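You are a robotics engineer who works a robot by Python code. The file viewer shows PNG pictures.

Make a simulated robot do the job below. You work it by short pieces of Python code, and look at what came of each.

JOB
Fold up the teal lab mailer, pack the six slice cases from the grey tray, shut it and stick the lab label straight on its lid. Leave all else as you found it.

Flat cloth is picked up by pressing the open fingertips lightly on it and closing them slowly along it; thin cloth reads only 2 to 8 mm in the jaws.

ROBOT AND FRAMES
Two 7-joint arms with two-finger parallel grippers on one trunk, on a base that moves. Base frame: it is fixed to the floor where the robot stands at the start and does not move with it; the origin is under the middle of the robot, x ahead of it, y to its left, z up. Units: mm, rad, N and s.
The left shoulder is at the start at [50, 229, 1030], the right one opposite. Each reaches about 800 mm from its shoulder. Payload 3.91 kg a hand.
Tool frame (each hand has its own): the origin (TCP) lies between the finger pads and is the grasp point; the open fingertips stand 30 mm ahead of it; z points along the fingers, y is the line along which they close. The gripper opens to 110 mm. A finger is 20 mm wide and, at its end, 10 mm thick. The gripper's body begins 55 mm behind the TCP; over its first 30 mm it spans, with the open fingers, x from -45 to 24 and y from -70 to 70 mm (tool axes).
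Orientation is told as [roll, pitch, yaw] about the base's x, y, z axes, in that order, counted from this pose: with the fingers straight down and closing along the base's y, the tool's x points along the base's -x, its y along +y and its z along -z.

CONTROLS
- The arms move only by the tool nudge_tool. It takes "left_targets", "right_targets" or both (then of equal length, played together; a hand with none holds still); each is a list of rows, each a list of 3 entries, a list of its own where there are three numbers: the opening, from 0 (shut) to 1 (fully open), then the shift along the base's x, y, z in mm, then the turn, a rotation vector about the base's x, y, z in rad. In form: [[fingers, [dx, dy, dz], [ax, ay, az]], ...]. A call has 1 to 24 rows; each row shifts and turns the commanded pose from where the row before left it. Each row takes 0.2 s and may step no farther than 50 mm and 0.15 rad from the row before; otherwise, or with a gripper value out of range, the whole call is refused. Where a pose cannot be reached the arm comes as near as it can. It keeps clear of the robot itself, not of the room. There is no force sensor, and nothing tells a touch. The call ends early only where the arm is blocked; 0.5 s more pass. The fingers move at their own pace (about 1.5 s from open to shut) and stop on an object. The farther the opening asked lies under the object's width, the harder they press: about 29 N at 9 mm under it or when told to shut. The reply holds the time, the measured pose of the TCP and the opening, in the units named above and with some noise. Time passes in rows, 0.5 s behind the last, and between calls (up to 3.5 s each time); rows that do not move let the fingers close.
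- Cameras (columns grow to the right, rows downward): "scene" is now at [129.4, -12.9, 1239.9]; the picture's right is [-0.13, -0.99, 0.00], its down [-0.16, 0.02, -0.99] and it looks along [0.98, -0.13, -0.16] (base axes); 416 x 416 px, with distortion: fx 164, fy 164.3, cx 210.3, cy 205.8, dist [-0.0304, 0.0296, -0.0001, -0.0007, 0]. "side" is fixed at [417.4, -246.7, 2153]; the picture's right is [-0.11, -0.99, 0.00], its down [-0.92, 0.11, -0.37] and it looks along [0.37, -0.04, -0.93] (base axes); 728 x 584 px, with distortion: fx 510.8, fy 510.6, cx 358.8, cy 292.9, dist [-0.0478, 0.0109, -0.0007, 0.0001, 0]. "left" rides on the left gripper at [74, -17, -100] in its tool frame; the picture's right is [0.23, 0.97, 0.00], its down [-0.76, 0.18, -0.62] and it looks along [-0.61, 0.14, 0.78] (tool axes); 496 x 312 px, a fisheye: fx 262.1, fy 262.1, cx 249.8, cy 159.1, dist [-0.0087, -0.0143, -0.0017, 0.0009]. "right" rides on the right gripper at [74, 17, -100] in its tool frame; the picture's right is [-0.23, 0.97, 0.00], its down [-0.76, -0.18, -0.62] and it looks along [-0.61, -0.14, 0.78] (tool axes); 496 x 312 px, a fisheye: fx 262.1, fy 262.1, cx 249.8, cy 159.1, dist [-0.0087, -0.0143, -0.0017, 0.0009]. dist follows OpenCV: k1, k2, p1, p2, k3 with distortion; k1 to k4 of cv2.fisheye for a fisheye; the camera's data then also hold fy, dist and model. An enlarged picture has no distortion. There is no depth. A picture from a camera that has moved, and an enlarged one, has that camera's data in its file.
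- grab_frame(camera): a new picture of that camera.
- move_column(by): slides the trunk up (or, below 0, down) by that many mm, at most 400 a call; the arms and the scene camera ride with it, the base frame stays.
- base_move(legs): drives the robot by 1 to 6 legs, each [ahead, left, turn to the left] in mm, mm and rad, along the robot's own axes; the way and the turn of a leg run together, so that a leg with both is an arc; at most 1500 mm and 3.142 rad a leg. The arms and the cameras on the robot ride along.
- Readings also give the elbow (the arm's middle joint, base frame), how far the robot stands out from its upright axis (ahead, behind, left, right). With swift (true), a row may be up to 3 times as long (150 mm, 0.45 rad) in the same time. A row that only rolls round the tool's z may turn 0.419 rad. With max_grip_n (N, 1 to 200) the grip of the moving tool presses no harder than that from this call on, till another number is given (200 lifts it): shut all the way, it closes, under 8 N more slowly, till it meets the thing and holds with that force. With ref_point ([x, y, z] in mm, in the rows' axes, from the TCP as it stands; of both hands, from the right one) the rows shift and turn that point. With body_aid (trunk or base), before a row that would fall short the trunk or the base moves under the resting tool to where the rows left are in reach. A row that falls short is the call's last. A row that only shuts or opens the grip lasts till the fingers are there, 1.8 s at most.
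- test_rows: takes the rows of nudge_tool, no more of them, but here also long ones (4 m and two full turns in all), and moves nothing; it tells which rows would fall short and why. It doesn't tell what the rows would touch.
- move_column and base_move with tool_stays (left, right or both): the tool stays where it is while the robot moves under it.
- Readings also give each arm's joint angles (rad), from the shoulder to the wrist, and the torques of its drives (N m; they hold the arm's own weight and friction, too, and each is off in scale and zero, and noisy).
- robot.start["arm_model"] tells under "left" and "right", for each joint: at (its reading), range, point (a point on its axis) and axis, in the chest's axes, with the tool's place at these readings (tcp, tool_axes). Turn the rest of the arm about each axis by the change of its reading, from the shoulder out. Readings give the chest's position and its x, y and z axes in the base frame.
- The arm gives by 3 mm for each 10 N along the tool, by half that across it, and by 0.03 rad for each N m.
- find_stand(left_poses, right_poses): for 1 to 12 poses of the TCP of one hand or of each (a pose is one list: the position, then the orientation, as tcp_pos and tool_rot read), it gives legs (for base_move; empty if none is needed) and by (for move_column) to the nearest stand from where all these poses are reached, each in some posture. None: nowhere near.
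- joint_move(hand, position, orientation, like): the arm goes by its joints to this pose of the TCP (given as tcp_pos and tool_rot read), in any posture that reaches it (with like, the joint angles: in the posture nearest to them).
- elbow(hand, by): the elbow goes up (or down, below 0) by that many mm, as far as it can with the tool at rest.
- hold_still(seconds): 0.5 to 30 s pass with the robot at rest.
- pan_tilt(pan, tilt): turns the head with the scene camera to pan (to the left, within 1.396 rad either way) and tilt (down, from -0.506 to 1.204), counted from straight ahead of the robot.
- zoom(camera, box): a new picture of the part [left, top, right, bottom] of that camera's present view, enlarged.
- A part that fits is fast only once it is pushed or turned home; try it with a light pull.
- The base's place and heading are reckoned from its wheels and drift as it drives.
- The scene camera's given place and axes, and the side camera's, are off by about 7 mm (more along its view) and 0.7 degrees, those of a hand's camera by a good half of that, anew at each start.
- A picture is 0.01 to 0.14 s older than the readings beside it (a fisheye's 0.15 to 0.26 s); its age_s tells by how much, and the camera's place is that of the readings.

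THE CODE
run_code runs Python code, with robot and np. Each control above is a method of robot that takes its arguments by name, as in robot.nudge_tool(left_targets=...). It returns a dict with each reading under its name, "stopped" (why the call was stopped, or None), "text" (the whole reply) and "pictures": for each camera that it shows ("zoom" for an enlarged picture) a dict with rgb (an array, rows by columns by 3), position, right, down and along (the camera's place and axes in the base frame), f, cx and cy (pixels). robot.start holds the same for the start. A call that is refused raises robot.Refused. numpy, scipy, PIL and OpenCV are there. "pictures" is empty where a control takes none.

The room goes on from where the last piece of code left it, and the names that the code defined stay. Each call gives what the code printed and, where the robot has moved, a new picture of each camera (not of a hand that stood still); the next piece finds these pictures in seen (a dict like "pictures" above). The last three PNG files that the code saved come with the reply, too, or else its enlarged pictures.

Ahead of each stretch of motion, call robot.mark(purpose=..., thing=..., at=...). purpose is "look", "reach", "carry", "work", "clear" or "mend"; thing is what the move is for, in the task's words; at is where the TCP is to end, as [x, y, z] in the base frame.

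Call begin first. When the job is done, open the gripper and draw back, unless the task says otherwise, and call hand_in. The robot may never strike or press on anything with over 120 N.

Request:
begin()

```text
The code runs in /workdir/runs/start0.
t: 0.0
left_tcp_pos: [396.2, 226.1, 1166.8]
left_tool_rot: [-0.002, 0.0, -0.001]
left_opening: 110.1
left_joint angles: [2.452, 0.716, -1.759, 1.485, 2.224, -2.011, 0.857]
left_joint torques: [13.46, -2.49, 7.7, -2.84, 0.09, -0.09, 0.06]
left_elbow: [210.8, 414.8, 1218.4]
right_tcp_pos: [390.0, -145.5, 1152.3]
right_tool_rot: [0.0, 0.002, 0.001]
right_opening: 110.0
right_joint angles: [2.258, 0.565, -1.492, 1.522, -0.963, 2.011, -2.021]
right_joint torques: [12.88, -0.67, 5.23, -2.99, -0.09, -0.09, -0.08]
right_elbow: [262.6, -380.2, 1204.0]
trunk travel left (down, up): [-250.0, 253.0]
robot x, y, heading: [2.4, 0.2, -0.002]
stands out: [444.0, 295.0, 485.0, 442.0]
chest position: [-0.5, 1.0, 1029.1]
chest axes: [[1.0, 0.0, 0.0], [0.0, 1.0, 0.0], [0.0, 0.0, 1.0]]
head pan, tilt: [-0.127, 0.164]
at 0 s; pictures: scene, right, left, side
```

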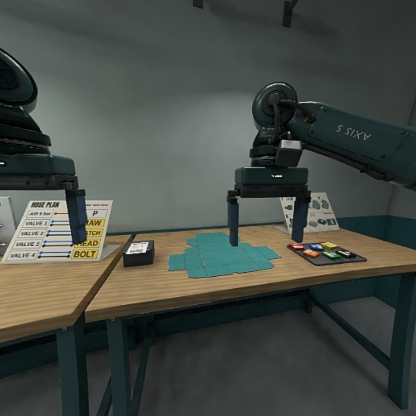

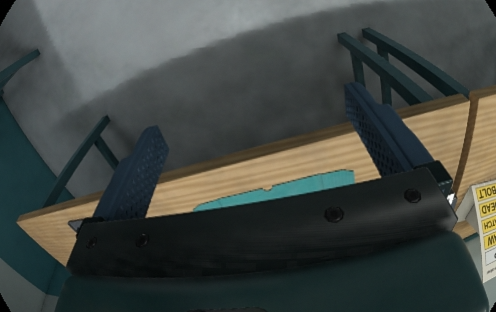

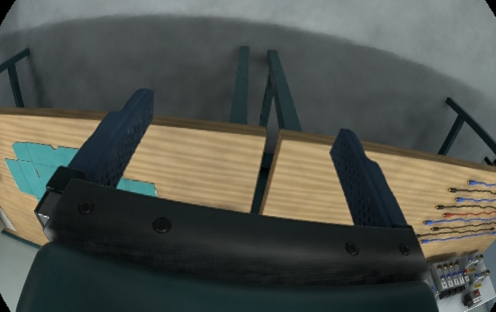

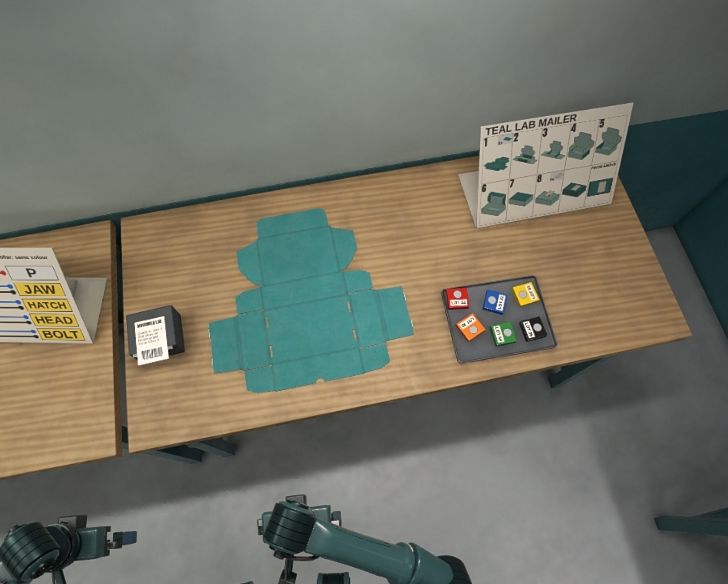

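```python
from PIL import Image
import cv2
def sv(p,name,scale=1):
    im=Image.fromarray(np.asarray(p['rgb']).astype(np.uint8))
    if scale!=1: im=im.resize((int(im.width*scale),int(im.height*scale)),Image.LANCZOS)
    im.save(name)
r=robot.zoom(camera='side',box=[470,95,640,230]); z1=r['pictures']['zoom']; print({k:(v if k!='rgb' else v.shape) for k,v in z1.items()})
sv(z1,'card.png')
r=robot.zoom(camera='side',box=[195,195,425,405]); z2=r['pictures']['zoom']; sv(z2,'blank.png')
r=robot.zoom(camera='side',box=[110,290,210,380]); z3=r['pictures']['zoom']; sv(z3,'label.png')
print(robot.start.keys())
print(robot.start['arm_model'])
print(r['text'])
```

```text
{'position': array([ 417.4, -246.7, 2153. ]), 'right': array([-0.1144, -0.9934,  0.    ]), 'down': array([-0.9232,  0.1063, -0.3693]), 'along': array([ 0.3669, -0.0423, -0.9293]), 'f': 2121.7, 'cx': -463.2, 'cy': 840.5, 'age_s': 0.101, 'rgb': (581, 728, 3)}
dict_keys(['stopped', 'text', 't', 'left_tcp_pos', 'left_tool_rot', 'left_opening', 'left_joint angles', 'left_joint torques', 'left_elbow', 'right_tcp_pos', 'right_tool_rot', 'right_opening', 'right_joint angles', 'right_joint torques', 'right_elbow', 'trunk travel left (down, up)', 'robot x, y, heading', 'stands out', 'chest position', 'chest axes', 'head pan, tilt', 'pictures', 'arm_model'])
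{'left': {'at': [2.45289, 0.71506, -1.75964, 1.48562, 2.22372, -2.0101, 0.85696], 'range': [[-1.15192, 2.96706], [-0.40143, 2.56563], [-2.56563, 2.56563], [0.03491, 2.51327], [-2.86234, 2.86234], [-2.00713, 2.00713], [-3.00197, 3.00197]], 'point': [[50.0, 164.6, 0.0], [50.0, 229.0, 0.0], [94.6, 290.0, 54.2], [209.8, 417.4, 188.3], [275.4, 366.2, 240.1], [396.4, 226.8, 327.1], [396.4, 226.7, 272.1]], 'axis': [[0.0, -1.0, 0.0], [-0.7721, 0.0, 0.6355], [-0.4798, -0.6557, -0.5829], [0.6801, 0.1418, -0.7193], [-0.5931, 0.6831, -0.4261], [-0.7555, -0.6552, 0.0012], [0.0003, 0.0015, 1.0]], 'slides': [False, False, False, False, False, False, False], 'tcp': [396.3, 226.5, 137.1], 'tool_axes': [[-1.0, -0.0005, 0.0003], [-0.0005, 1.0, -0.0015], [-0.0003, -0.0015, -1.0]]}, 'right': {'at': [2.25898, 0.56479, -1.49243, 1.52123, -0.9636, 2.00992, -2.02109], 'range': [[-1.15192, 2.96706], [-0.40143, 2.56563], [-2.56563, 2.56563], [0.03491, 2.51327], [-2.86234, 2.86234], [-2.00713, 2.00713], [-3.00197, 3.00197]], 'point': [[50.0, -164.6, 0.0], [50.0, -229.0, 0.0], [110.7, -278.8, 49.9], [259.5, -378.1, 174.3], [310.0, -311.4, 225.5], [390.5, -145.2, 312.2], [390.5, -145.2, 257.2]], 'axis': [[0.0, -1.0, 0.0], [0.6351, 0.0, -0.7724], [0.6524, -0.5352, 0.5365], [-0.6655, -0.0661, 0.7434], [0.3944, 0.8146, 0.4254], [-0.9001, 0.4356, 0.0004], [-0.0002, 0.0004, -1.0]], 'slides': [False, False, False, False, False, False, False], 'tcp': [390.4, -145.2, 122.2], 'tool_axes': [[-1.0, 0.0004, 0.0002], [0.0004, 1.0, 0.0004], [-0.0002, 0.0004, -1.0]]}}
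6.37 times; it has an f, cx and cy of its own
at 0 s; pictures: card.png, blank.png, label.png
```

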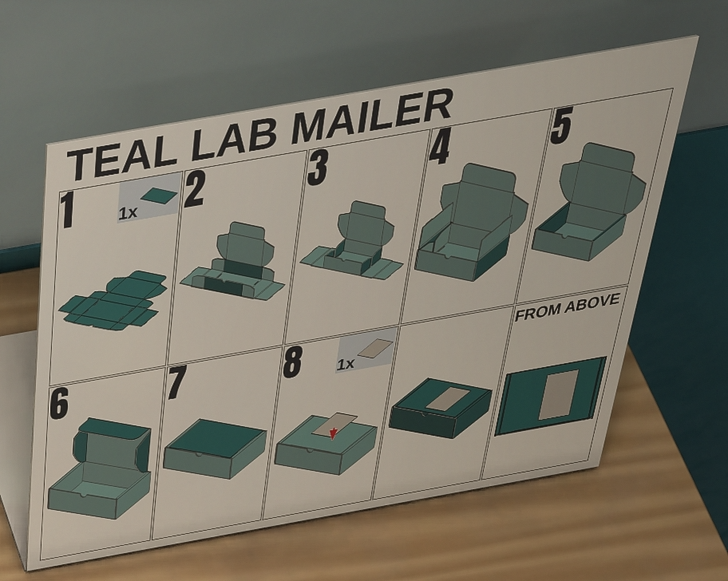

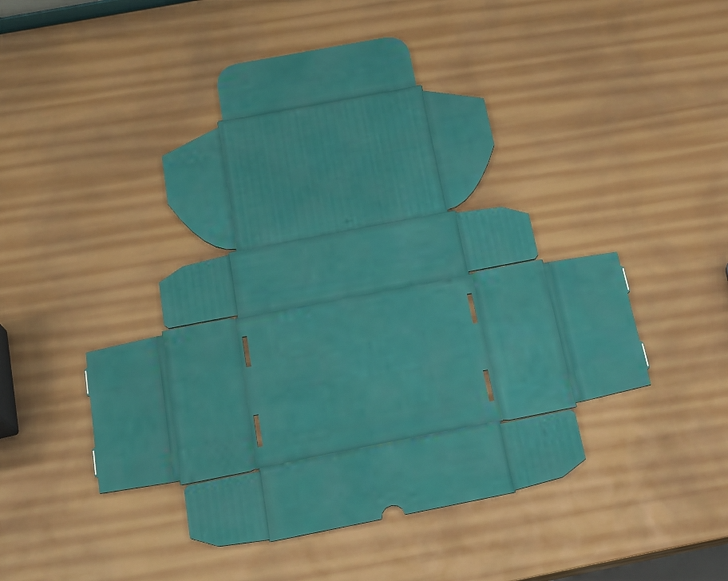

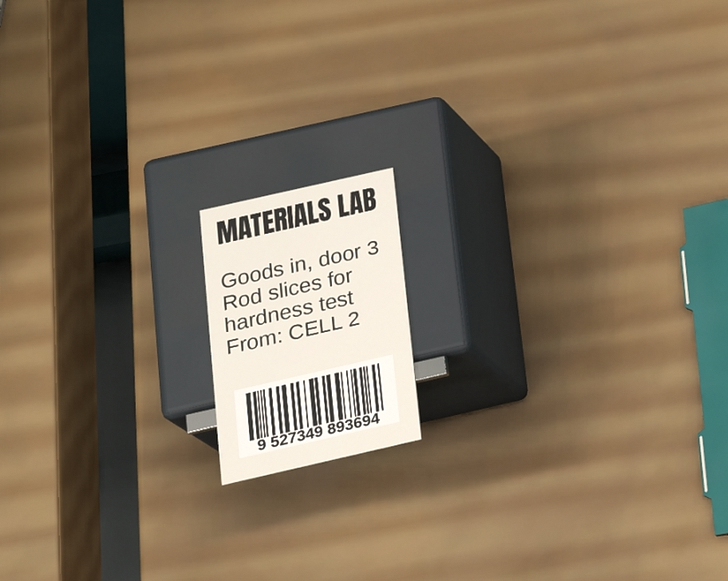

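```python
r=robot.zoom(camera='side',box=[478,125,558,190]); sv(r['pictures']['zoom'],'c1.png')
r=robot.zoom(camera='side',box=[550,112,630,177]); sv(r['pictures']['zoom'],'c2.png')
r=robot.zoom(camera='side',box=[478,165,558,230]); sv(r['pictures']['zoom'],'c3.png')
```

```text
at 0 s; pictures: c1.png, c2.png, c3.png
```

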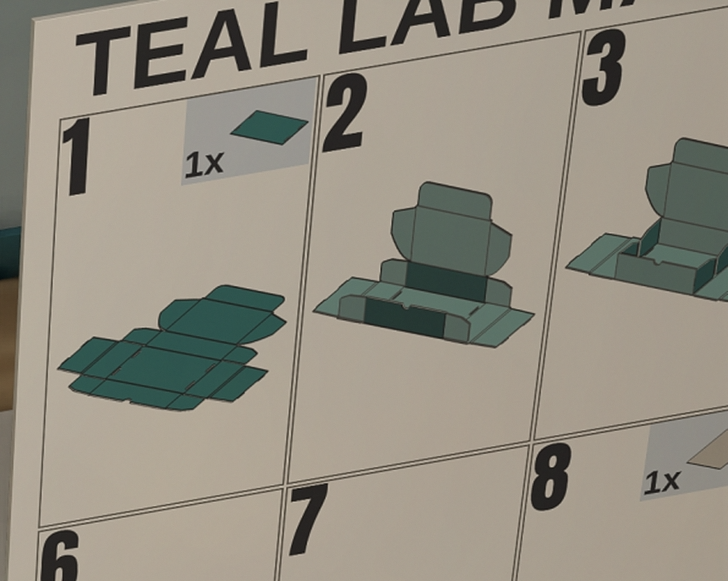

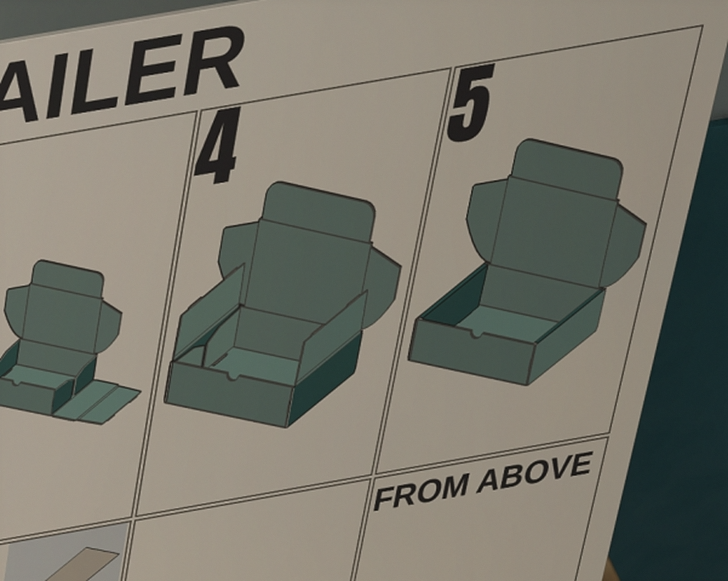

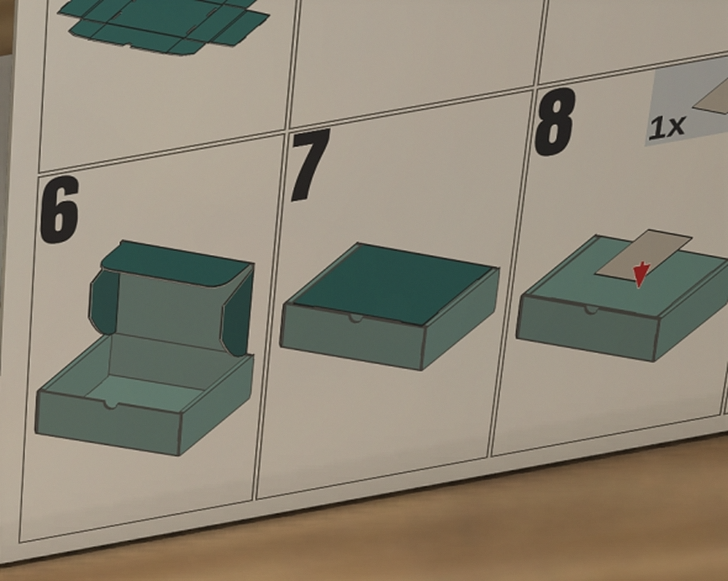

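```python
r=robot.zoom(camera='side',box=[545,155,625,220]); sv(r['pictures']['zoom'],'c4.png')
r=robot.zoom(camera='side',box=[435,265,565,370]); zt=r['pictures']['zoom']; sv(zt,'tray.png')
r=robot.zoom(camera='scene',box=[115,180,295,310]); zs=r['pictures']['zoom']; sv(zs,'sc1.png')
print({k:(v if k!='rgb' else v.shape) for k,v in zs.items()})
```

```text
{'position': array([ 129.4,  -12.9, 1239.9]), 'right': array([-0.1279, -0.9918,  0.    ]), 'down': array([-0.1625,  0.0209, -0.9865]), 'along': array([ 0.9784, -0.1262, -0.1638]), 'f': 376.2, 'cx': 219.9, 'cy': 117.4, 'age_s': 0.069, 'rgb': (416, 416, 3)}
at 0 s; pictures: c4.png, tray.png, sc1.png
```

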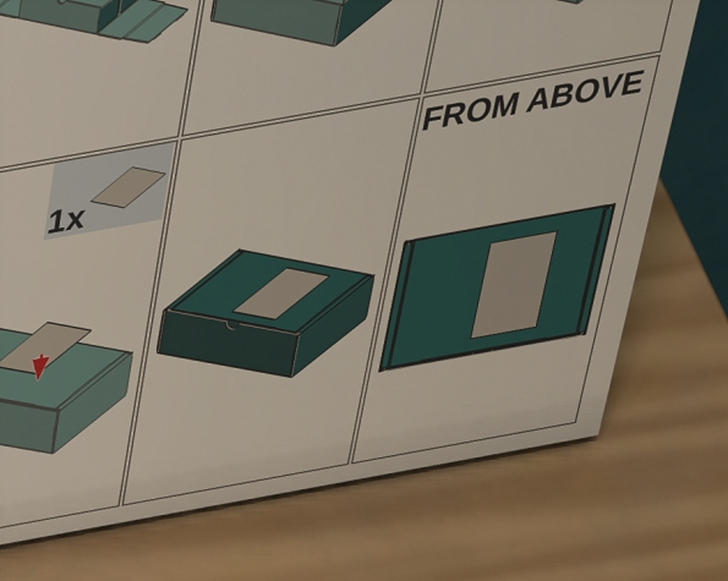

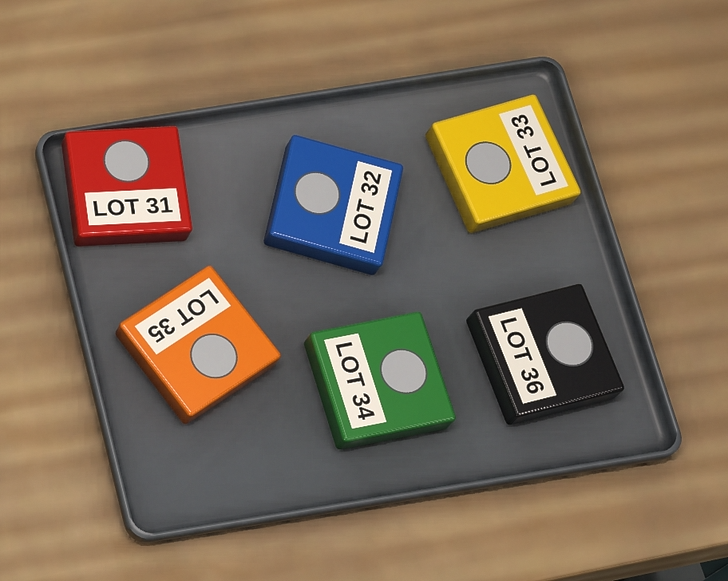

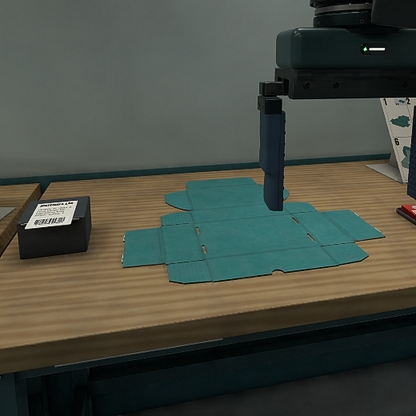

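```python
def ray(p,u,v):
    if p.get('model') in ('fisheye',) or (p.get('dist') is not None and len(p['dist'])==4):
        K=np.array([[p['f'],0,p['cx']],[0,p.get('fy',p['f']),p['cy']],[0,0,1.]])
        xy=cv2.fisheye.undistortPoints(np.array([[[u,v]]],float),K,np.array(p['dist'],float))[0,0]
    elif p.get('dist') is not None:
        K=np.array([[p['f'],0,p['cx']],[0,p.get('fy',p['f']),p['cy']],[0,0,1.]])
        xy=cv2.undistortPoints(np.array([[[u,v]]],float),K,np.array(p['dist'],float))[0,0]
    else:
        xy=((u-p['cx'])/p['f'],(v-p['cy'])/p['f'])
    d=np.array(p['right'])*xy[0]+np.array(p['down'])*xy[1]+np.array(p['along'])
    return np.array(p['position'],float),d/np.linalg.norm(d)
def onz(p,u,v,z):
    o,d=ray(p,u,v); return o+d*(z-o[2])/d[2]
def tri(*obs):
    A=np.zeros((3,3));b=np.zeros(3);rs=[]
    for p,u,v in obs:
        o,d=ray(p,u,v);M=np.eye(3)-np.outer(d,d);A+=M;b+=M@o;rs.append((o,M))
    x=np.linalg.solve(A,b)
    return x,[round(float(np.linalg.norm(M@(x-o))),1) for o,M in rs]
def proj(p,X):
    X=np.atleast_2d(np.array(X,float))-np.array(p['position'])
    c=np.stack([X@np.array(p['right']),X@np.array(p['down']),X@np.array(p['along'])],1)
    K=np.array([[p['f'],0,p['cx']],[0,p.get('fy',p['f']),p['cy']],[0,0,1.]])
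    if p.get('dist') is not None and len(p['dist'])==4:
        uv,_=cv2.fisheye.projectPoints(c[:,None,:],np.zeros(3),np.zeros(3),K,np.array(p['dist'],float)); return uv[:,0]
    D=np.array(p['dist'],float) if p.get('dist') is not None else np.zeros(5)
    uv,_=cv2.projectPoints(c[:,None,:],np.zeros(3),np.zeros(3),K,D); return uv[:,0]
def Z(cam,box,name=None,scale=1):
    p=robot.zoom(camera=cam,box=list(box))['pictures']['zoom']
    if name: sv(p,name,scale)
    return p
np.set_printoptions(precision=1,suppress=True,linewidth=160)
for k,p in robot.start['pictures'].items(): print(k,{a:(b if a!='rgb' else b.shape) for a,b in p.items()})
sa=Z('scene',[160,222,230,292],'sa.png',2)
sb=Z('scene',[222,222,292,292],'sb.png',2)
```

```text
scene {'position': array([ 129.4,  -12.9, 1239.9]), 'right': array([-0.1, -1. ,  0. ]), 'down': array([-0.2,  0. , -1. ]), 'along': array([ 1. , -0.1, -0.2]), 'f': 164.0, 'cx': 210.3, 'cy': 205.8, 'fy': 164.3, 'dist': array([-0.,  0., -0., -0.,  0.]), 'model': 'radial', 'age_s': 0.069, 'rgb': (416, 416, 3)}
right {'position': array([ 318.1, -127.5, 1252.7]), 'right': array([0.2, 1. , 0. ]), 'down': array([ 0.8, -0.2,  0.6]), 'along': array([ 0.6, -0.1, -0.8]), 'f': 262.1, 'cx': 249.8, 'cy': 159.1, 'fy': 262.1, 'dist': array([-0., -0., -0.,  0.]), 'model': 'fisheye', 'age_s': 0.215, 'rgb': (312, 496, 3)}
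left {'position': array([ 320.8,  209.8, 1268.7]), 'right': array([-0.2,  1. , -0. ]), 'down': array([0.8, 0.2, 0.6]), 'along': array([ 0.6,  0.1, -0.8]), 'f': 262.1, 'cx': 249.8, 'cy': 159.1, 'fy': 262.1, 'dist': array([-0., -0., -0.,  0.]), 'model': 'fisheye', 'age_s': 0.183, 'rgb': (312, 496, 3)}
side {'position': array([ 417.4, -246.7, 2153. ]), 'right': array([-0.1, -1. ,  0. ]), 'down': array([-0.9,  0.1, -0.4]), 'along': array([ 0.4, -0. , -0.9]), 'f': 510.8, 'cx': 358.8, 'cy': 292.9, 'fy': 510.6, 'dist': array([-0.,  0., -0.,  0.,  0.]), 'model': 'radial', 'age_s': 0.101, 'rgb': (584, 728, 3)}
at 0 s; pictures: sa.png, sb.png
```

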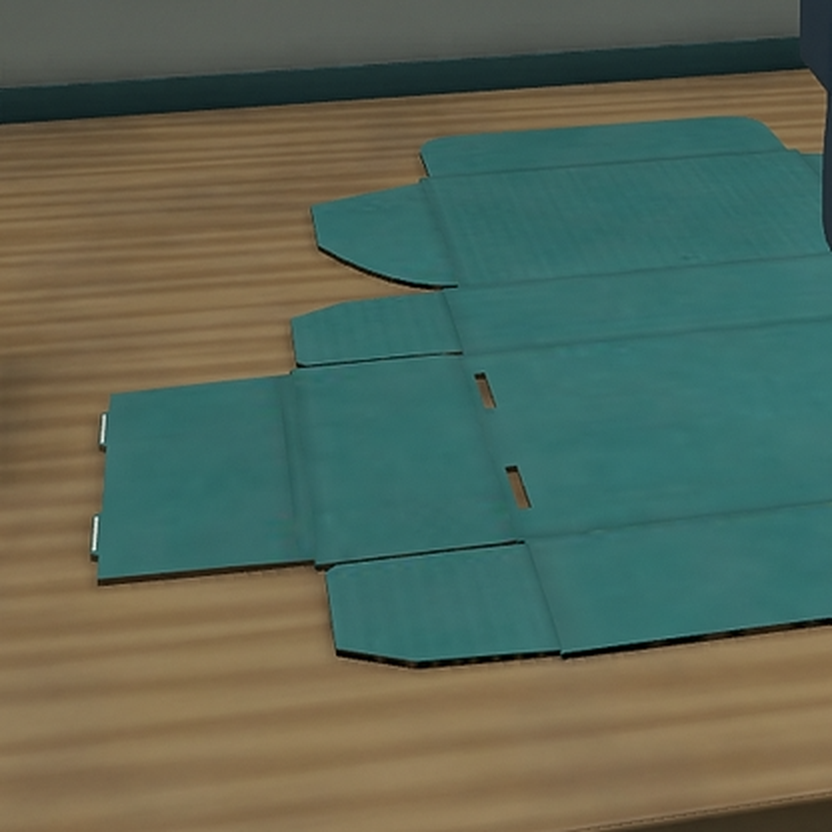

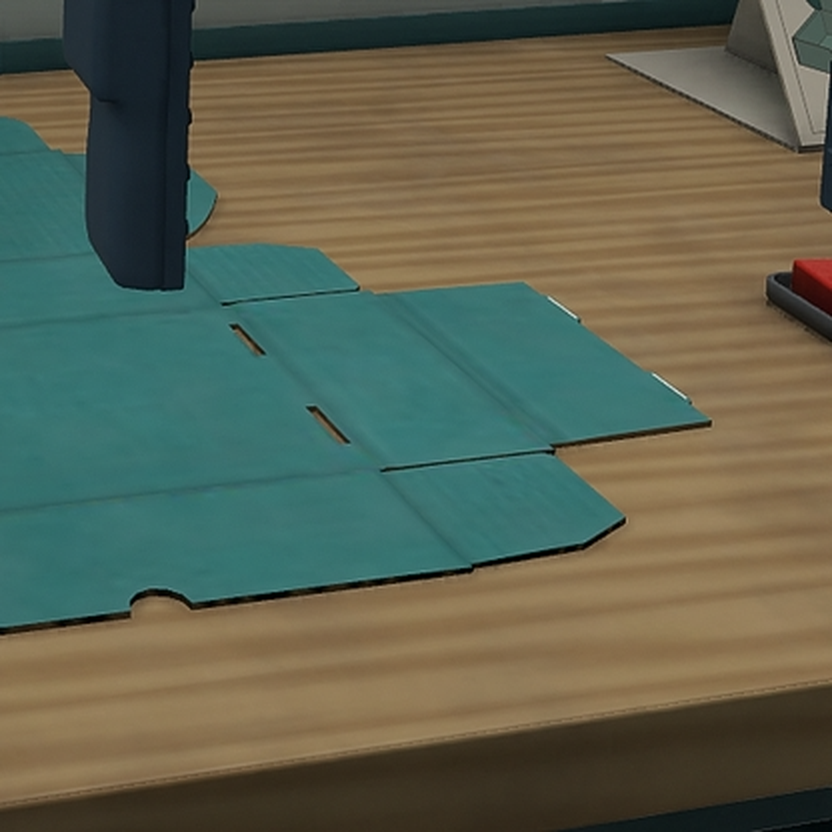

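```python
pairs=[((sa,98/2,579/2),(z2,100,492)),((sa,111/2,394/2),(z2,87,352)),((sa,311/2,207/2),(z2,162,156)),((sa,336/2,651/2),(z2,191,538)),((sa,562/2,654/2),(z2,269,541)),
((sb,711/2,421/2),(z2,650,385)),((sb,524/2,282/2),(z2,618,252)),((sb,625/2,518/2),(z2,585,459)),((sb,473/2,567/2),(z2,515,492)),((sa,485/2,390/2),(z2,246.5,351)),((sa,517/2,487/2),(z2,257.5,431)),((sb,247/2,340/2),(z2,472,308)),((sb,328/2,425/2),(z2,488.5,386))]
for a,b in pairs: print(tri(a,b))
q1=Z('side',[200,275,320,400],'q1.png')
q2=Z('side',[305,260,425,385],'q2.png')
q3=Z('side',[228,200,380,322],'q3.png')
```

```text
(array([744.2,  80.6, 879.9]), [4.1, 4.1])
(array([881.7,  91.9, 879.5]), [3.8, 3.8])
(array([1082.4,   15.5,  878.5]), [4.0, 4.0])
(array([692. ,   0.1, 880.3]), [2.9, 2.9])
(array([680.8, -69.9, 880.7]), [2.9, 2.9])
(array([ 787.8, -433. ,  880. ]), [0.4, 0.4])
(array([ 925.9, -423.1,  879.6]), [0.6, 0.6])
(array([ 724. , -362.3,  880.1]), [0.4, 0.4])
(array([ 700.5, -294.5,  880.4]), [0.7, 0.7])
(array([864.7, -58.7, 880. ]), [3.2, 3.2])
(array([784.7, -64.9, 880.8]), [2.9, 2.9])
(array([ 883.8, -275.6,  879.4]), [1.8, 1.8])
(array([ 803.8, -282.1,  880.3]), [1.2, 1.2])
at 0 s; pictures: q1.png, q2.png, q3.png
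```

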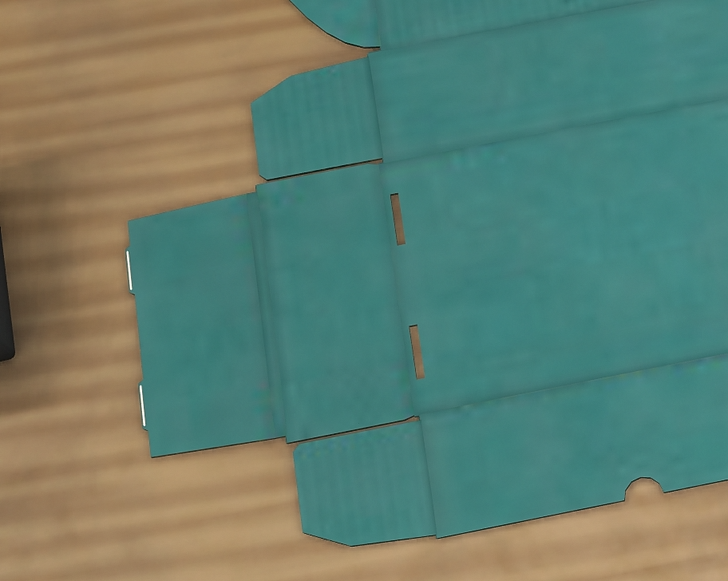

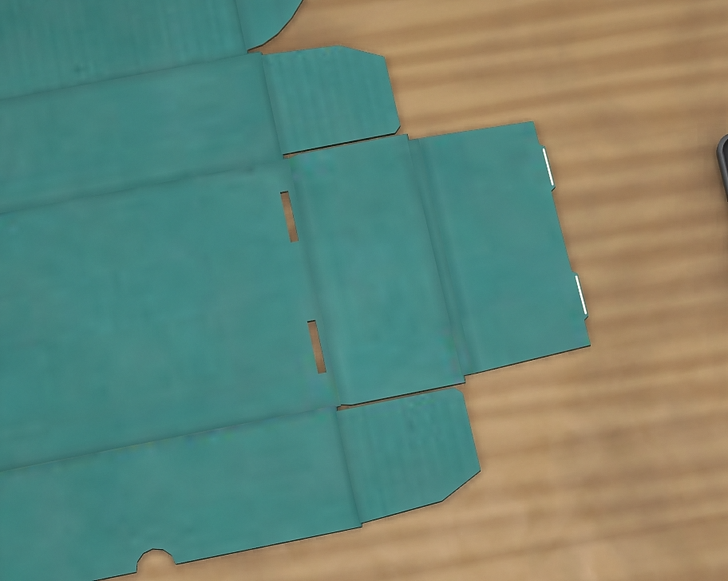

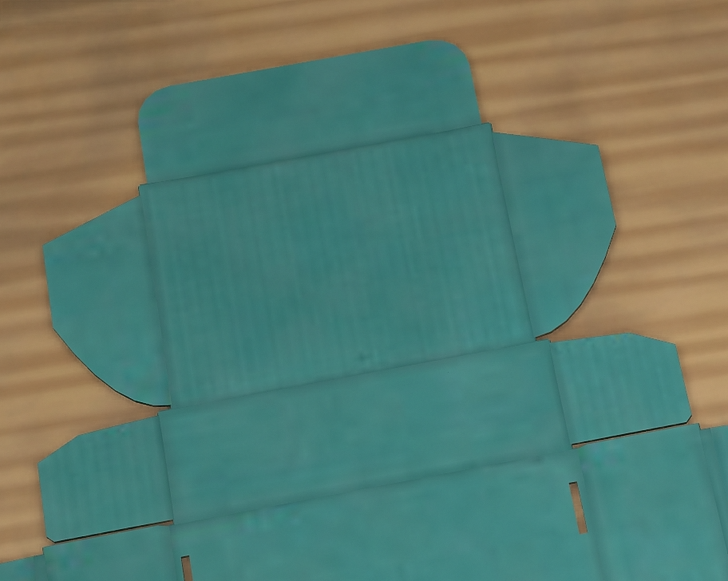

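```python
ZB=880.
sl=[onz(z2,*uv,ZB) for uv in [(246.5,351),(257.5,431),(472,308),(488.5,386)]]
print(sl)
C0=np.mean(sl,0); 
ey=(sl[0]+sl[1]-sl[2]-sl[3]); ey/=np.linalg.norm(ey); ex=np.array([ey[1],-ey[0],0]); 
print(C0,np.degrees(np.arctan2(ex[1],ex[0])))
def rect(p,C,ex,ey,xr,yr,s=2.0,z=None,grid=20):
    # image: up=+x, left=+y
    xs=np.arange(xr[1],xr[0],-1/s); ys=np.arange(yr[1],yr[0],-1/s)
    X,Y=np.meshgrid(xs,ys,indexing='ij')
    P=C[None,None,:]+X[...,None]*ex+Y[...,None]*ey
    if z is not None: P[...,2]=z
    uv=proj(p,P.reshape(-1,3)).reshape(X.shape+(2,)).astype(np.float32)
    im=cv2.remap(np.asarray(p['rgb']).astype(np.uint8),uv[...,0],uv[...,1],cv2.INTER_CUBIC)
    if grid:
        for x in range(int(np.ceil(xr[0]/grid))*grid,int(xr[1]),grid):
            r=int((xr[1]-x)*s); cv2.line(im,(0,r),(8,r),(255,255,255),1); cv2.putText(im,str(x),(10,r+4),0,0.35,(255,255,255),1)
        for y in range(int(np.ceil(yr[0]/grid))*grid,int(yr[1]),grid):
            c=int((yr[1]-y)*s); cv2.line(im,(c,0),(c,8),(255,255,255),1); cv2.putText(im,str(y),(c-10,20),0,0.35,(255,255,255),1)
    return im
im=rect(z2,C0,ex,ey,(-160,380),(-280,280),2.0)
Image.fromarray(im).save('rect.png')
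def loc(P): d=np.array(P)-C0; return np.array([d@ex,d@ey,d[2]])
for nm,p,pts in [('q1',q1,[(128,221),(151,457),(256,185),(286,443),(250,193),(282,437),(383,160),(416,417),(421,417),(437,537),(352,546),(304,532),(293,449),(297,445),(369,54),(295,74),(251,102),(259,175),(266,180),(391,194),(398,193),(397,245),(405,243),(410,326),(417,325),(417,378),(424,376),(126,251),(130,291),(139,386),(143,427),(644,477),(624,501),(665,492)]),
 ('q2',q2,[(534,121),(590,346),(408,134),(465,383),(284,156),(338,407),(362,527),(443,501),(480,470),(463,392),(262,53),(341,45),(386,57),(400,129),(281,192),(288,191),(291,241),(298,240),(308,321),(315,320),(318,373),(325,372),(544,147),(553,186),(578,275),(587,313)]),
 ('q3',q3,[(139,185),(491,123),(171,407),(535,339),(159,414),(550,340),(43,244),(53,325),(599,145),(615,227),(138,197),(494,132),(300,61),(139,115),(474,75),(146,183),(481,124),(300,499),(350,372),(320,154)])]:
    print(nm)
    for uv in pts: print(uv,loc(onz(p,*uv,ZB))[:2])
```

```text
[array([865.5, -55.5, 880. ]), array([785.7, -61.9, 880. ]), array([ 884.3, -273.9,  880. ]), array([ 804.5, -281. ,  880. ])]
[ 835.  -168.1  880. ] 4.918322182766057
q1
(128, 221) [ 68.7 259.9]
(151, 457) [-69.7 260.1]
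(256, 185) [ 75.8 186.2]
(286, 443) [-76.6 186.9]
(250, 193) [ 71.7 190.1]
(282, 437) [-72.9 188.6]
(383, 160) [ 76.5 113.1]
(416, 417) [-76.4 115.1]
(421, 417) [-77.  112.4]
(437, 537) [-144.2  113. ]
(352, 546) [-139.9  158.6]
(304, 532) [-127.2  183.1]
(293, 449) [-80.7 183.5]
(297, 445) [-78.9 181.1]
(369, 54) [143.4 112.5]
(295, 74) [139.5 156.3]
(251, 102) [127.2 183.3]
(259, 175) [ 81.5 183.9]
(266, 180) [ 77.7 180.3]
(391, 194) [ 55.1 111.4]
(398, 193) [ 54.9 107.4]
(397, 245) [ 24.1 112.1]
(405, 243) [ 24.4 107.5]
(410, 326) [-24.4 111.3]
(417, 325) [-24.6 107.4]
(417, 378) [-54.7 111.5]
(424, 376) [-54.3 107.6]
(126, 251) [ 51.1 262.6]
(130, 291) [ 27.1 262.6]
(139, 386) [-28.6 262.8]
(143, 427) [-52.1 262.8]
(644, 477) [-134.2   -2.1]
(624, 501) [-145.    10.8]
(665, 492) [-144.6  -11.9]
q2
(534, 121) [  69.3 -260.7]
(590, 346) [ -69.7 -260.1]
(408, 134) [  75.9 -187.2]
(465, 383) [ -76.8 -186.8]
(284, 156) [  76.8 -114. ]
(338, 407) [ -76.2 -114.7]
(362, 527) [-144.8 -114.1]
(443, 501) [-139.6 -160.4]
(480, 470) [-126.7 -184. ]
(463, 392) [ -81.6 -184.6]
(262, 53) [ 143.3 -113.8]
(341, 45) [ 139.1 -160.4]
(386, 57) [ 126.3 -184.8]
(400, 129) [  79.9 -183.3]
(281, 192) [  55.3 -108.1]
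(288, 191) [  55.1 -112.1]
(291, 241) [  24.9 -107.9]
(298, 240) [  24.6 -112. ]
(308, 321) [ -23.9 -108.1]
(315, 320) [ -24.1 -112.1]
(318, 373) [ -54.8 -107.7]
(325, 372) [ -55.  -111.6]
(544, 147) [  52.3 -262.6]
(553, 186) [  27.8 -262.1]
(578, 275) [ -27.6 -263.4]
(587, 313) [ -50.6 -263.1]
q3
(139, 185) [290.5 105.3]
(491, 123) [ 290.  -105.8]
(171, 407) [145.7 105.5]
(535, 339) [ 146.  -105.4]
(159, 414) [142.8 112.7]
(550, 340) [ 143.7 -113.7]
(43, 244) [263.1 165.3]
(53, 325) [210.1 165.4]
(599, 145) [ 262.6 -166.1]
(615, 227) [ 207.4 -164.7]
(138, 197) [282.7 106.9]
(494, 132) [ 283.6 -106.5]
(300, 61) [354.8  -0.5]
(139, 115) [337.3  99.4]
(474, 75) [ 324.3 -101.7]
(146, 183) [291.  101.1]
(481, 124) [290.5 -99.9]
(300, 499) [75.8 41.9]
(350, 372) [146.8   2.2]
(320, 154) [289.7  -2.6]
at 0 s; pictures: rect.png
```

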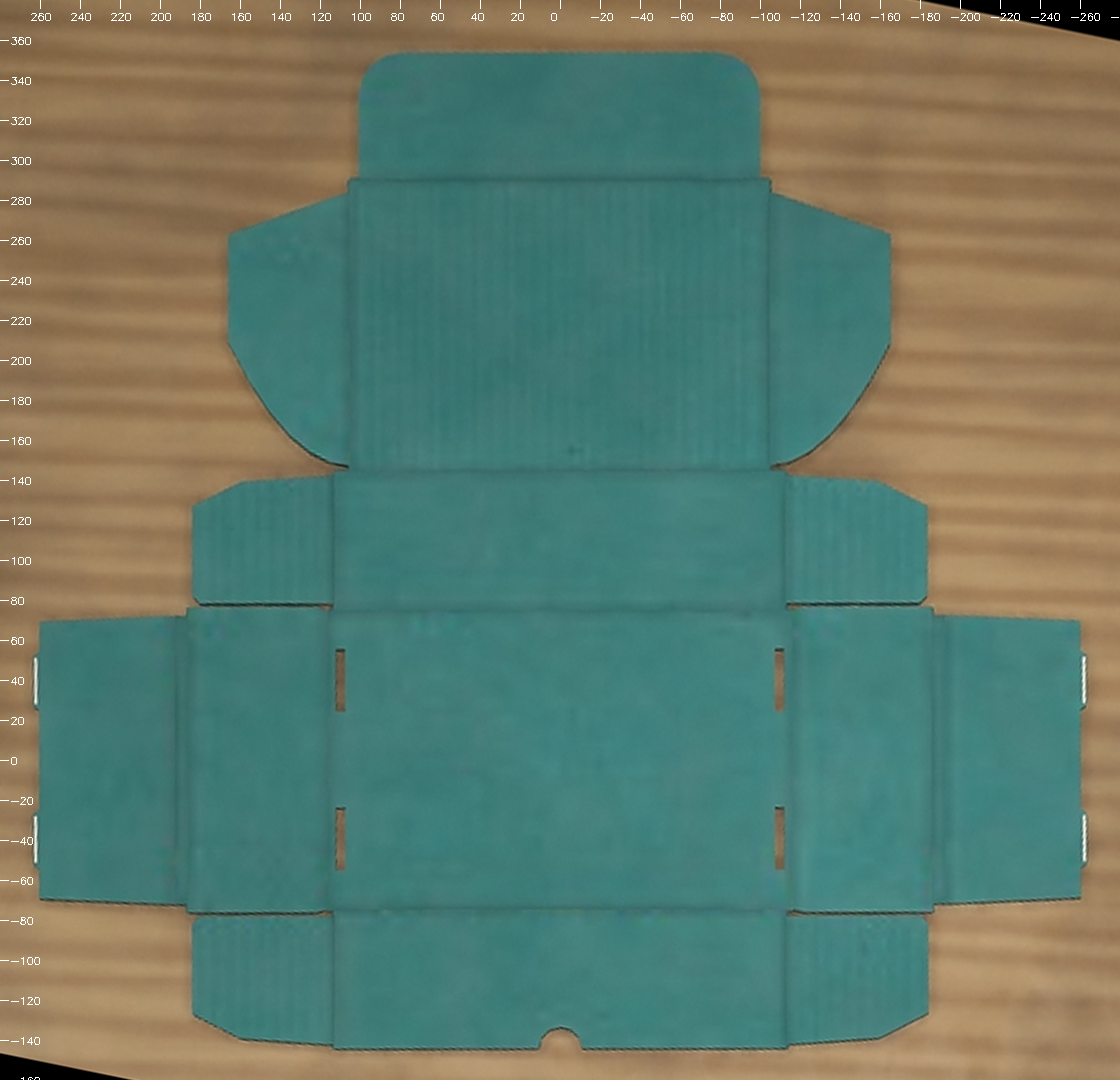

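```python
g1=Z('scene',[205,75,385,255],'g1.png',2)
g2=Z('scene',[215,185,280,250],'g2.png',2)
g3=Z('scene',[0,230,416,416],'g3.png',2)
S0=robot.start['pictures']['side']
for uv in [(129,452),(692,336),(121,217),(410,394)]: P=onz(S0,*uv,877); print(uv,P,loc(P))
```

```text
(129, 452) [572.4 295.8 877. ] [-221.8  484.6   -3. ]
(692, 336) [  697.6 -1167.7   877. ] [-222.6 -984.2   -3. ]
(121, 217) [1234.1  351.   877. ] [442.2 482.9  -3. ]
(410, 394) [ 636.4 -400.7  877. ] [-217.8 -214.8   -3. ]
at 0 s; pictures: g1.png, g2.png, g3.png
```

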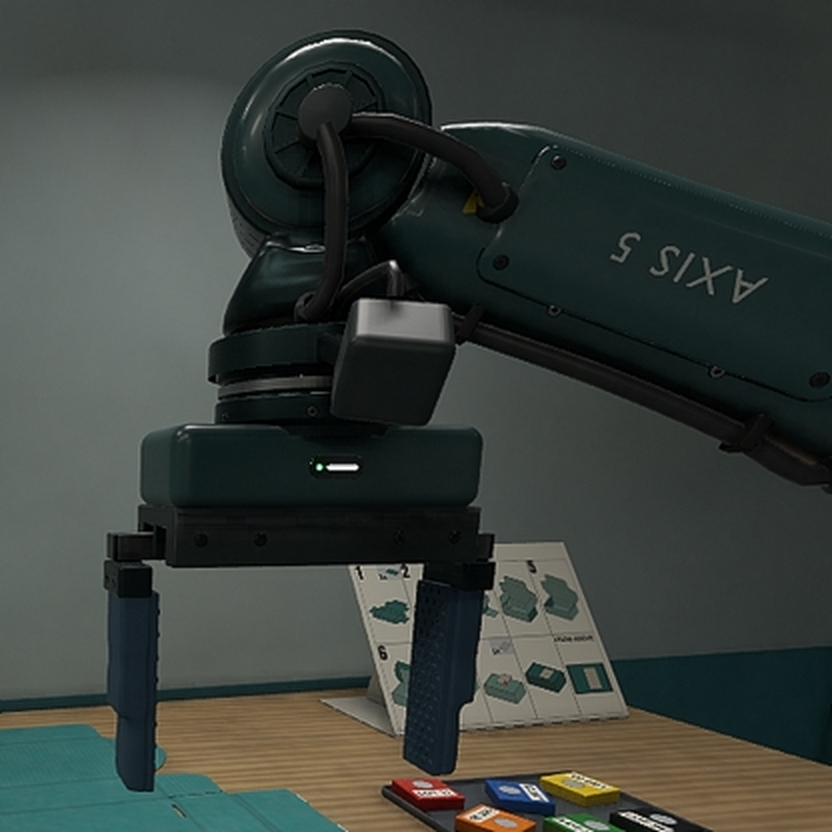

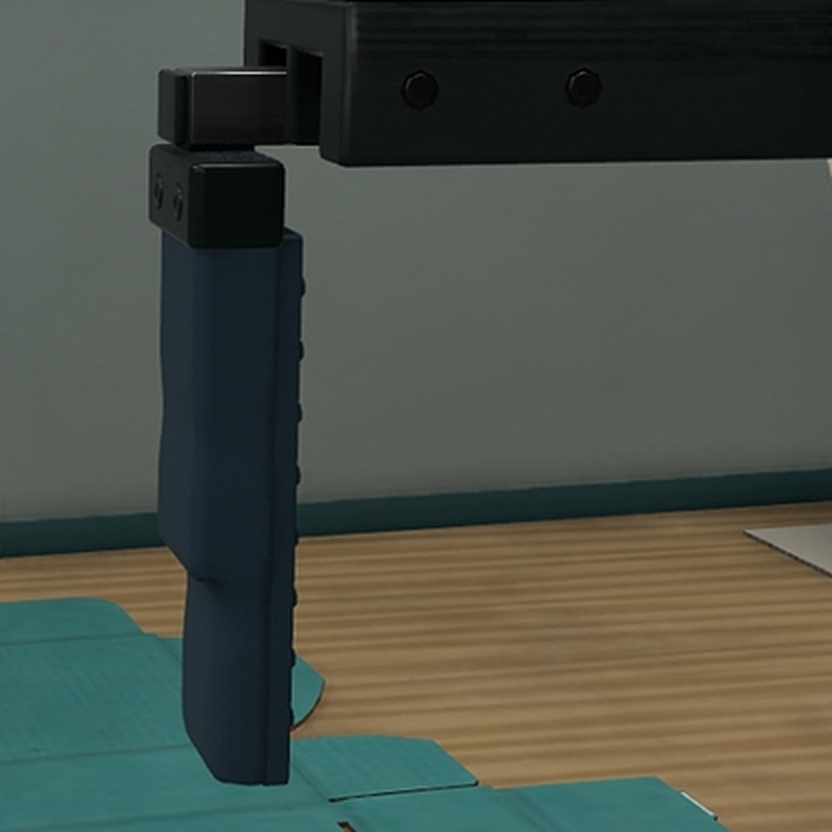

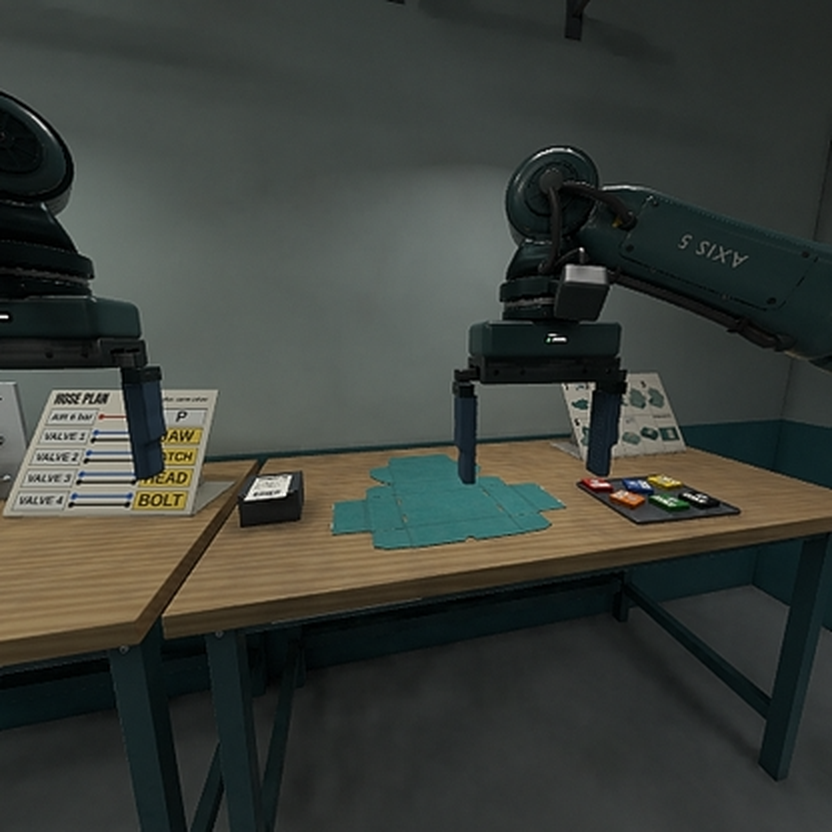

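```python
from scipy.spatial.transform import Rotation as Rot
from scipy.optimize import least_squares
AM=robot.start['arm_model']
R0=np.diag([-1.,1,-1])
def rv(a): return Rot.from_rotvec(a).as_matrix()
def rpy2R(r): return Rot.from_euler('xyz',r).as_matrix()@R0
def R2rpy(R): return Rot.from_matrix(R@R0.T).as_euler('xyz')
def fk(h,q,full=False):
    m=AM[h]; R=np.eye(3); t=np.zeros(3); pts=[]
    for i in range(7):
        a=np.array(m['axis'][i]); a=a/np.linalg.norm(a); p=np.array(m['point'][i])
        pts.append(R@p+t)
        Ri=rv(a*(q[i]-m['at'][i])); t=R@(p-Ri@p)+t; R=R@Ri
    P=R@np.array(m['tcp'])+t; T=R@np.array(m['tool_axes']).T
    return (P,T,pts) if full else (P,T)
def ik(h,P,T,q0,w=0.02):
    m=AM[h]; lo=np.array(m['range'])[:,0]+0.03; hi=np.array(m['range'])[:,1]-0.03
    q0=np.clip(q0,lo+1e-3,hi-1e-3)
    def f(q):
        p,t=fk(h,q); return np.r_[(p-P)/10,Rot.from_matrix(t@T.T).as_rotvec()*20,w*(q-q0)]
    s=least_squares(f,q0,bounds=(lo,hi),max_nfev=60)
    p,t=fk(h,s.x); return s.x,np.linalg.norm(p-P),np.linalg.norm(Rot.from_matrix(t@T.T).as_rotvec())
print(fk('left',robot.start['left_joint angles']))
lz=Z('scene',[112,228,172,278],'lz.png',2)
tz=Z('scene',[283,215,373,285],'tz.png',2)
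```

```text
(array([396.3, 226.9, 137. ]), array([[-1., -0., -0.],
       [-0.,  1., -0.],
       [ 0., -0., -1.]]))
at 0 s; pictures: lz.png, tz.png
```

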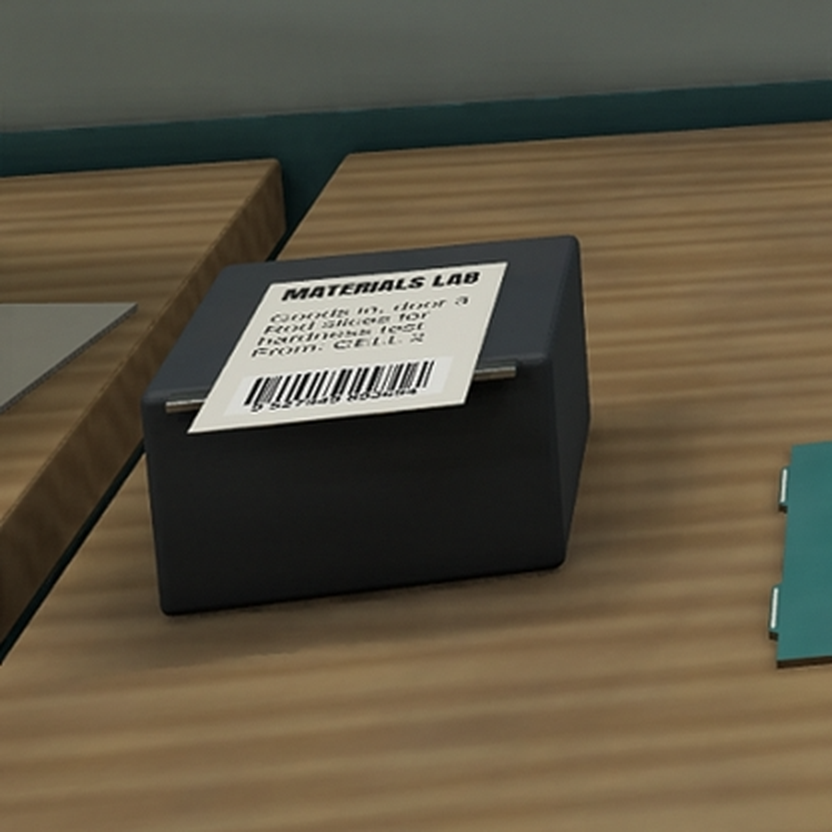

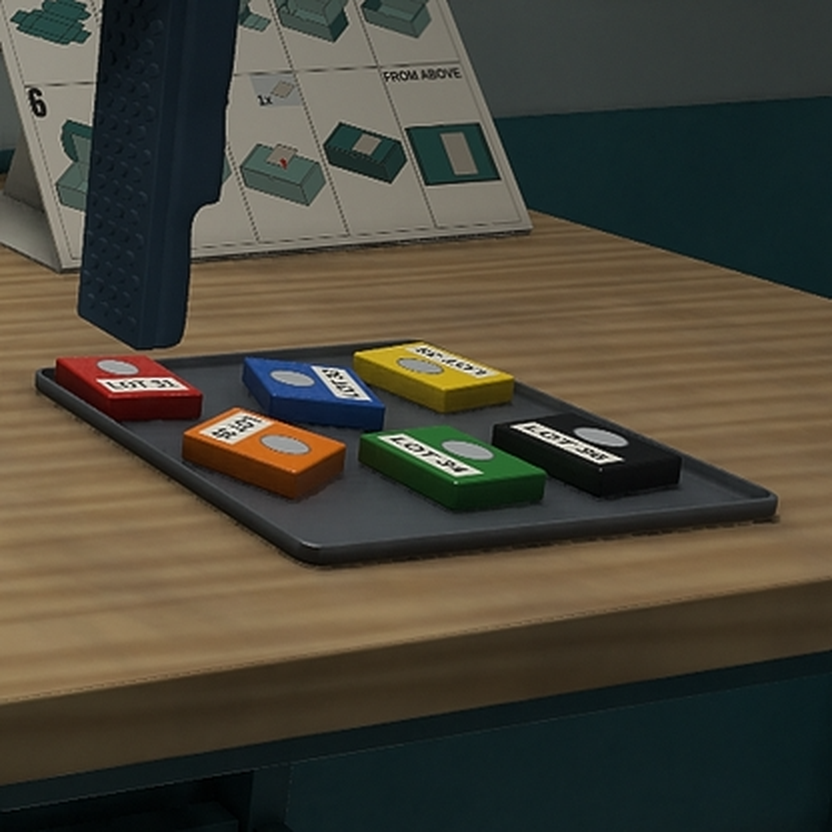

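```python
for a,b in [((lz,188/2,432/2),(z3,221,485)),((lz,465/2,404/2),(z3,422,439)),((lz,271/2,283/2),(z3,200,210)),((lz,508/2,262/2),(z3,393,168)),((lz,566/2,566/2),(z3,527,398))]:
    x,e=tri(a,b); print(x,e,loc(x))
for a,b in [((tz,117/2,368/2),(zt,126,161)),((tz,292/2,379/2),(zt,317,193)),((tz,420/2,367/2),(zt,488,162)),((tz,285/2,445/2),(zt,213,356)),((tz,468/2,451/2),(zt,403,371)),((tz,600/2,438/2),(zt,569,343))]:
    x,e=tri(a,b); print(x,e,loc(x))
im=rect(zt,C0,ex,ey,(-190,80),(-800,-480),3.0,z=893); Image.fromarray(im).save('rt.png')
```

```text
[766.6 245.6 949.7] [5.8, 5.8] [-32.6 418.   69.7]
[775.4 171.6 949.6] [5.2, 5.2] [-30.3 343.5  69.6]
[877.4 259.1 949.7] [5.4, 5.4] [ 78.9 421.9  69.7]
[885.7 185.2 950. ] [5.2, 5.2] [ 80.8 347.6  70. ]
[808.1 154.3 879.6] [5.6, 5.6] [  0.9 323.5  -0.4]
[ 880.1 -563.3  895.6] [0.1, 0.1] [  11.1 -397.6   15.6]
[ 853.7 -651.1  895.4] [0.3, 0.3] [ -22.7 -482.9   15.4]
[ 860.1 -736.5  895.1] [0.3, 0.3] [ -23.7 -568.5   15.1]
[ 778.7 -585.2  895.8] [0.3, 0.3] [ -91.8 -410.8   15.8]
[ 761.6 -672.2  895.3] [0.6, 0.6] [-116.3 -496.    15.3]
[ 766.6 -752.7  895. ] [1.0, 1.0] [-118.3 -576.6   15. ]
at 0 s; pictures: rt.png
```

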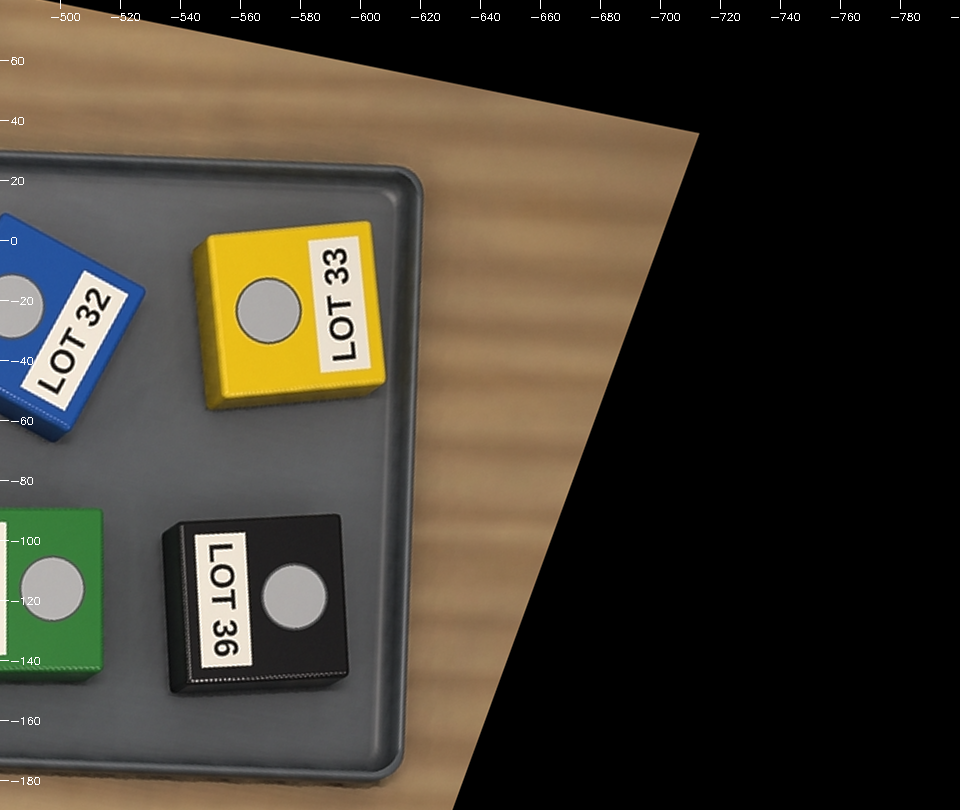

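```python
robot.mark(purpose='look',thing='teal lab mailer',at=[390,-145,1152])
r=robot.pan_tilt(pan=0.0,tilt=0.85)
print(r['text'])
p=robot.grab_frame(camera='scene')['pictures']['scene']; sv(p,'s.png',2); S1=p
```

```text
t: 1.5
left_tcp_pos: [396.2, 226.1, 1166.8]
left_tool_rot: [-0.002, 0.0, -0.001]
left_opening: 110.1
left_joint angles: [2.452, 0.716, -1.759, 1.485, 2.224, -2.011, 0.857]
left_joint torques: [13.45, -2.56, 7.55, -2.97, 0.07, -0.07, 0.07]
left_elbow: [210.8, 414.8, 1218.4]
right_tcp_pos: [390.0, -145.5, 1152.3]
right_tool_rot: [0.0, 0.002, 0.001]
right_opening: 110.0
right_joint angles: [2.258, 0.565, -1.492, 1.522, -0.963, 2.011, -2.021]
right_joint torques: [12.75, -0.91, 5.19, -2.92, -0.08, -0.11, -0.1]
right_elbow: [262.6, -380.2, 1204.0]
trunk travel left (down, up): [-250.0, 253.0]
robot x, y, heading: [2.4, 0.2, -0.002]
stands out: [444.0, 295.0, 485.0, 442.0]
chest position: [-0.5, 1.0, 1029.1]
chest axes: [[1.0, 0.0, 0.0], [0.0, 1.0, 0.0], [0.0, 0.0, 1.0]]
head pan, tilt: [0.0, 0.848]
at 1 s; pictures: scene, side, s.png
```

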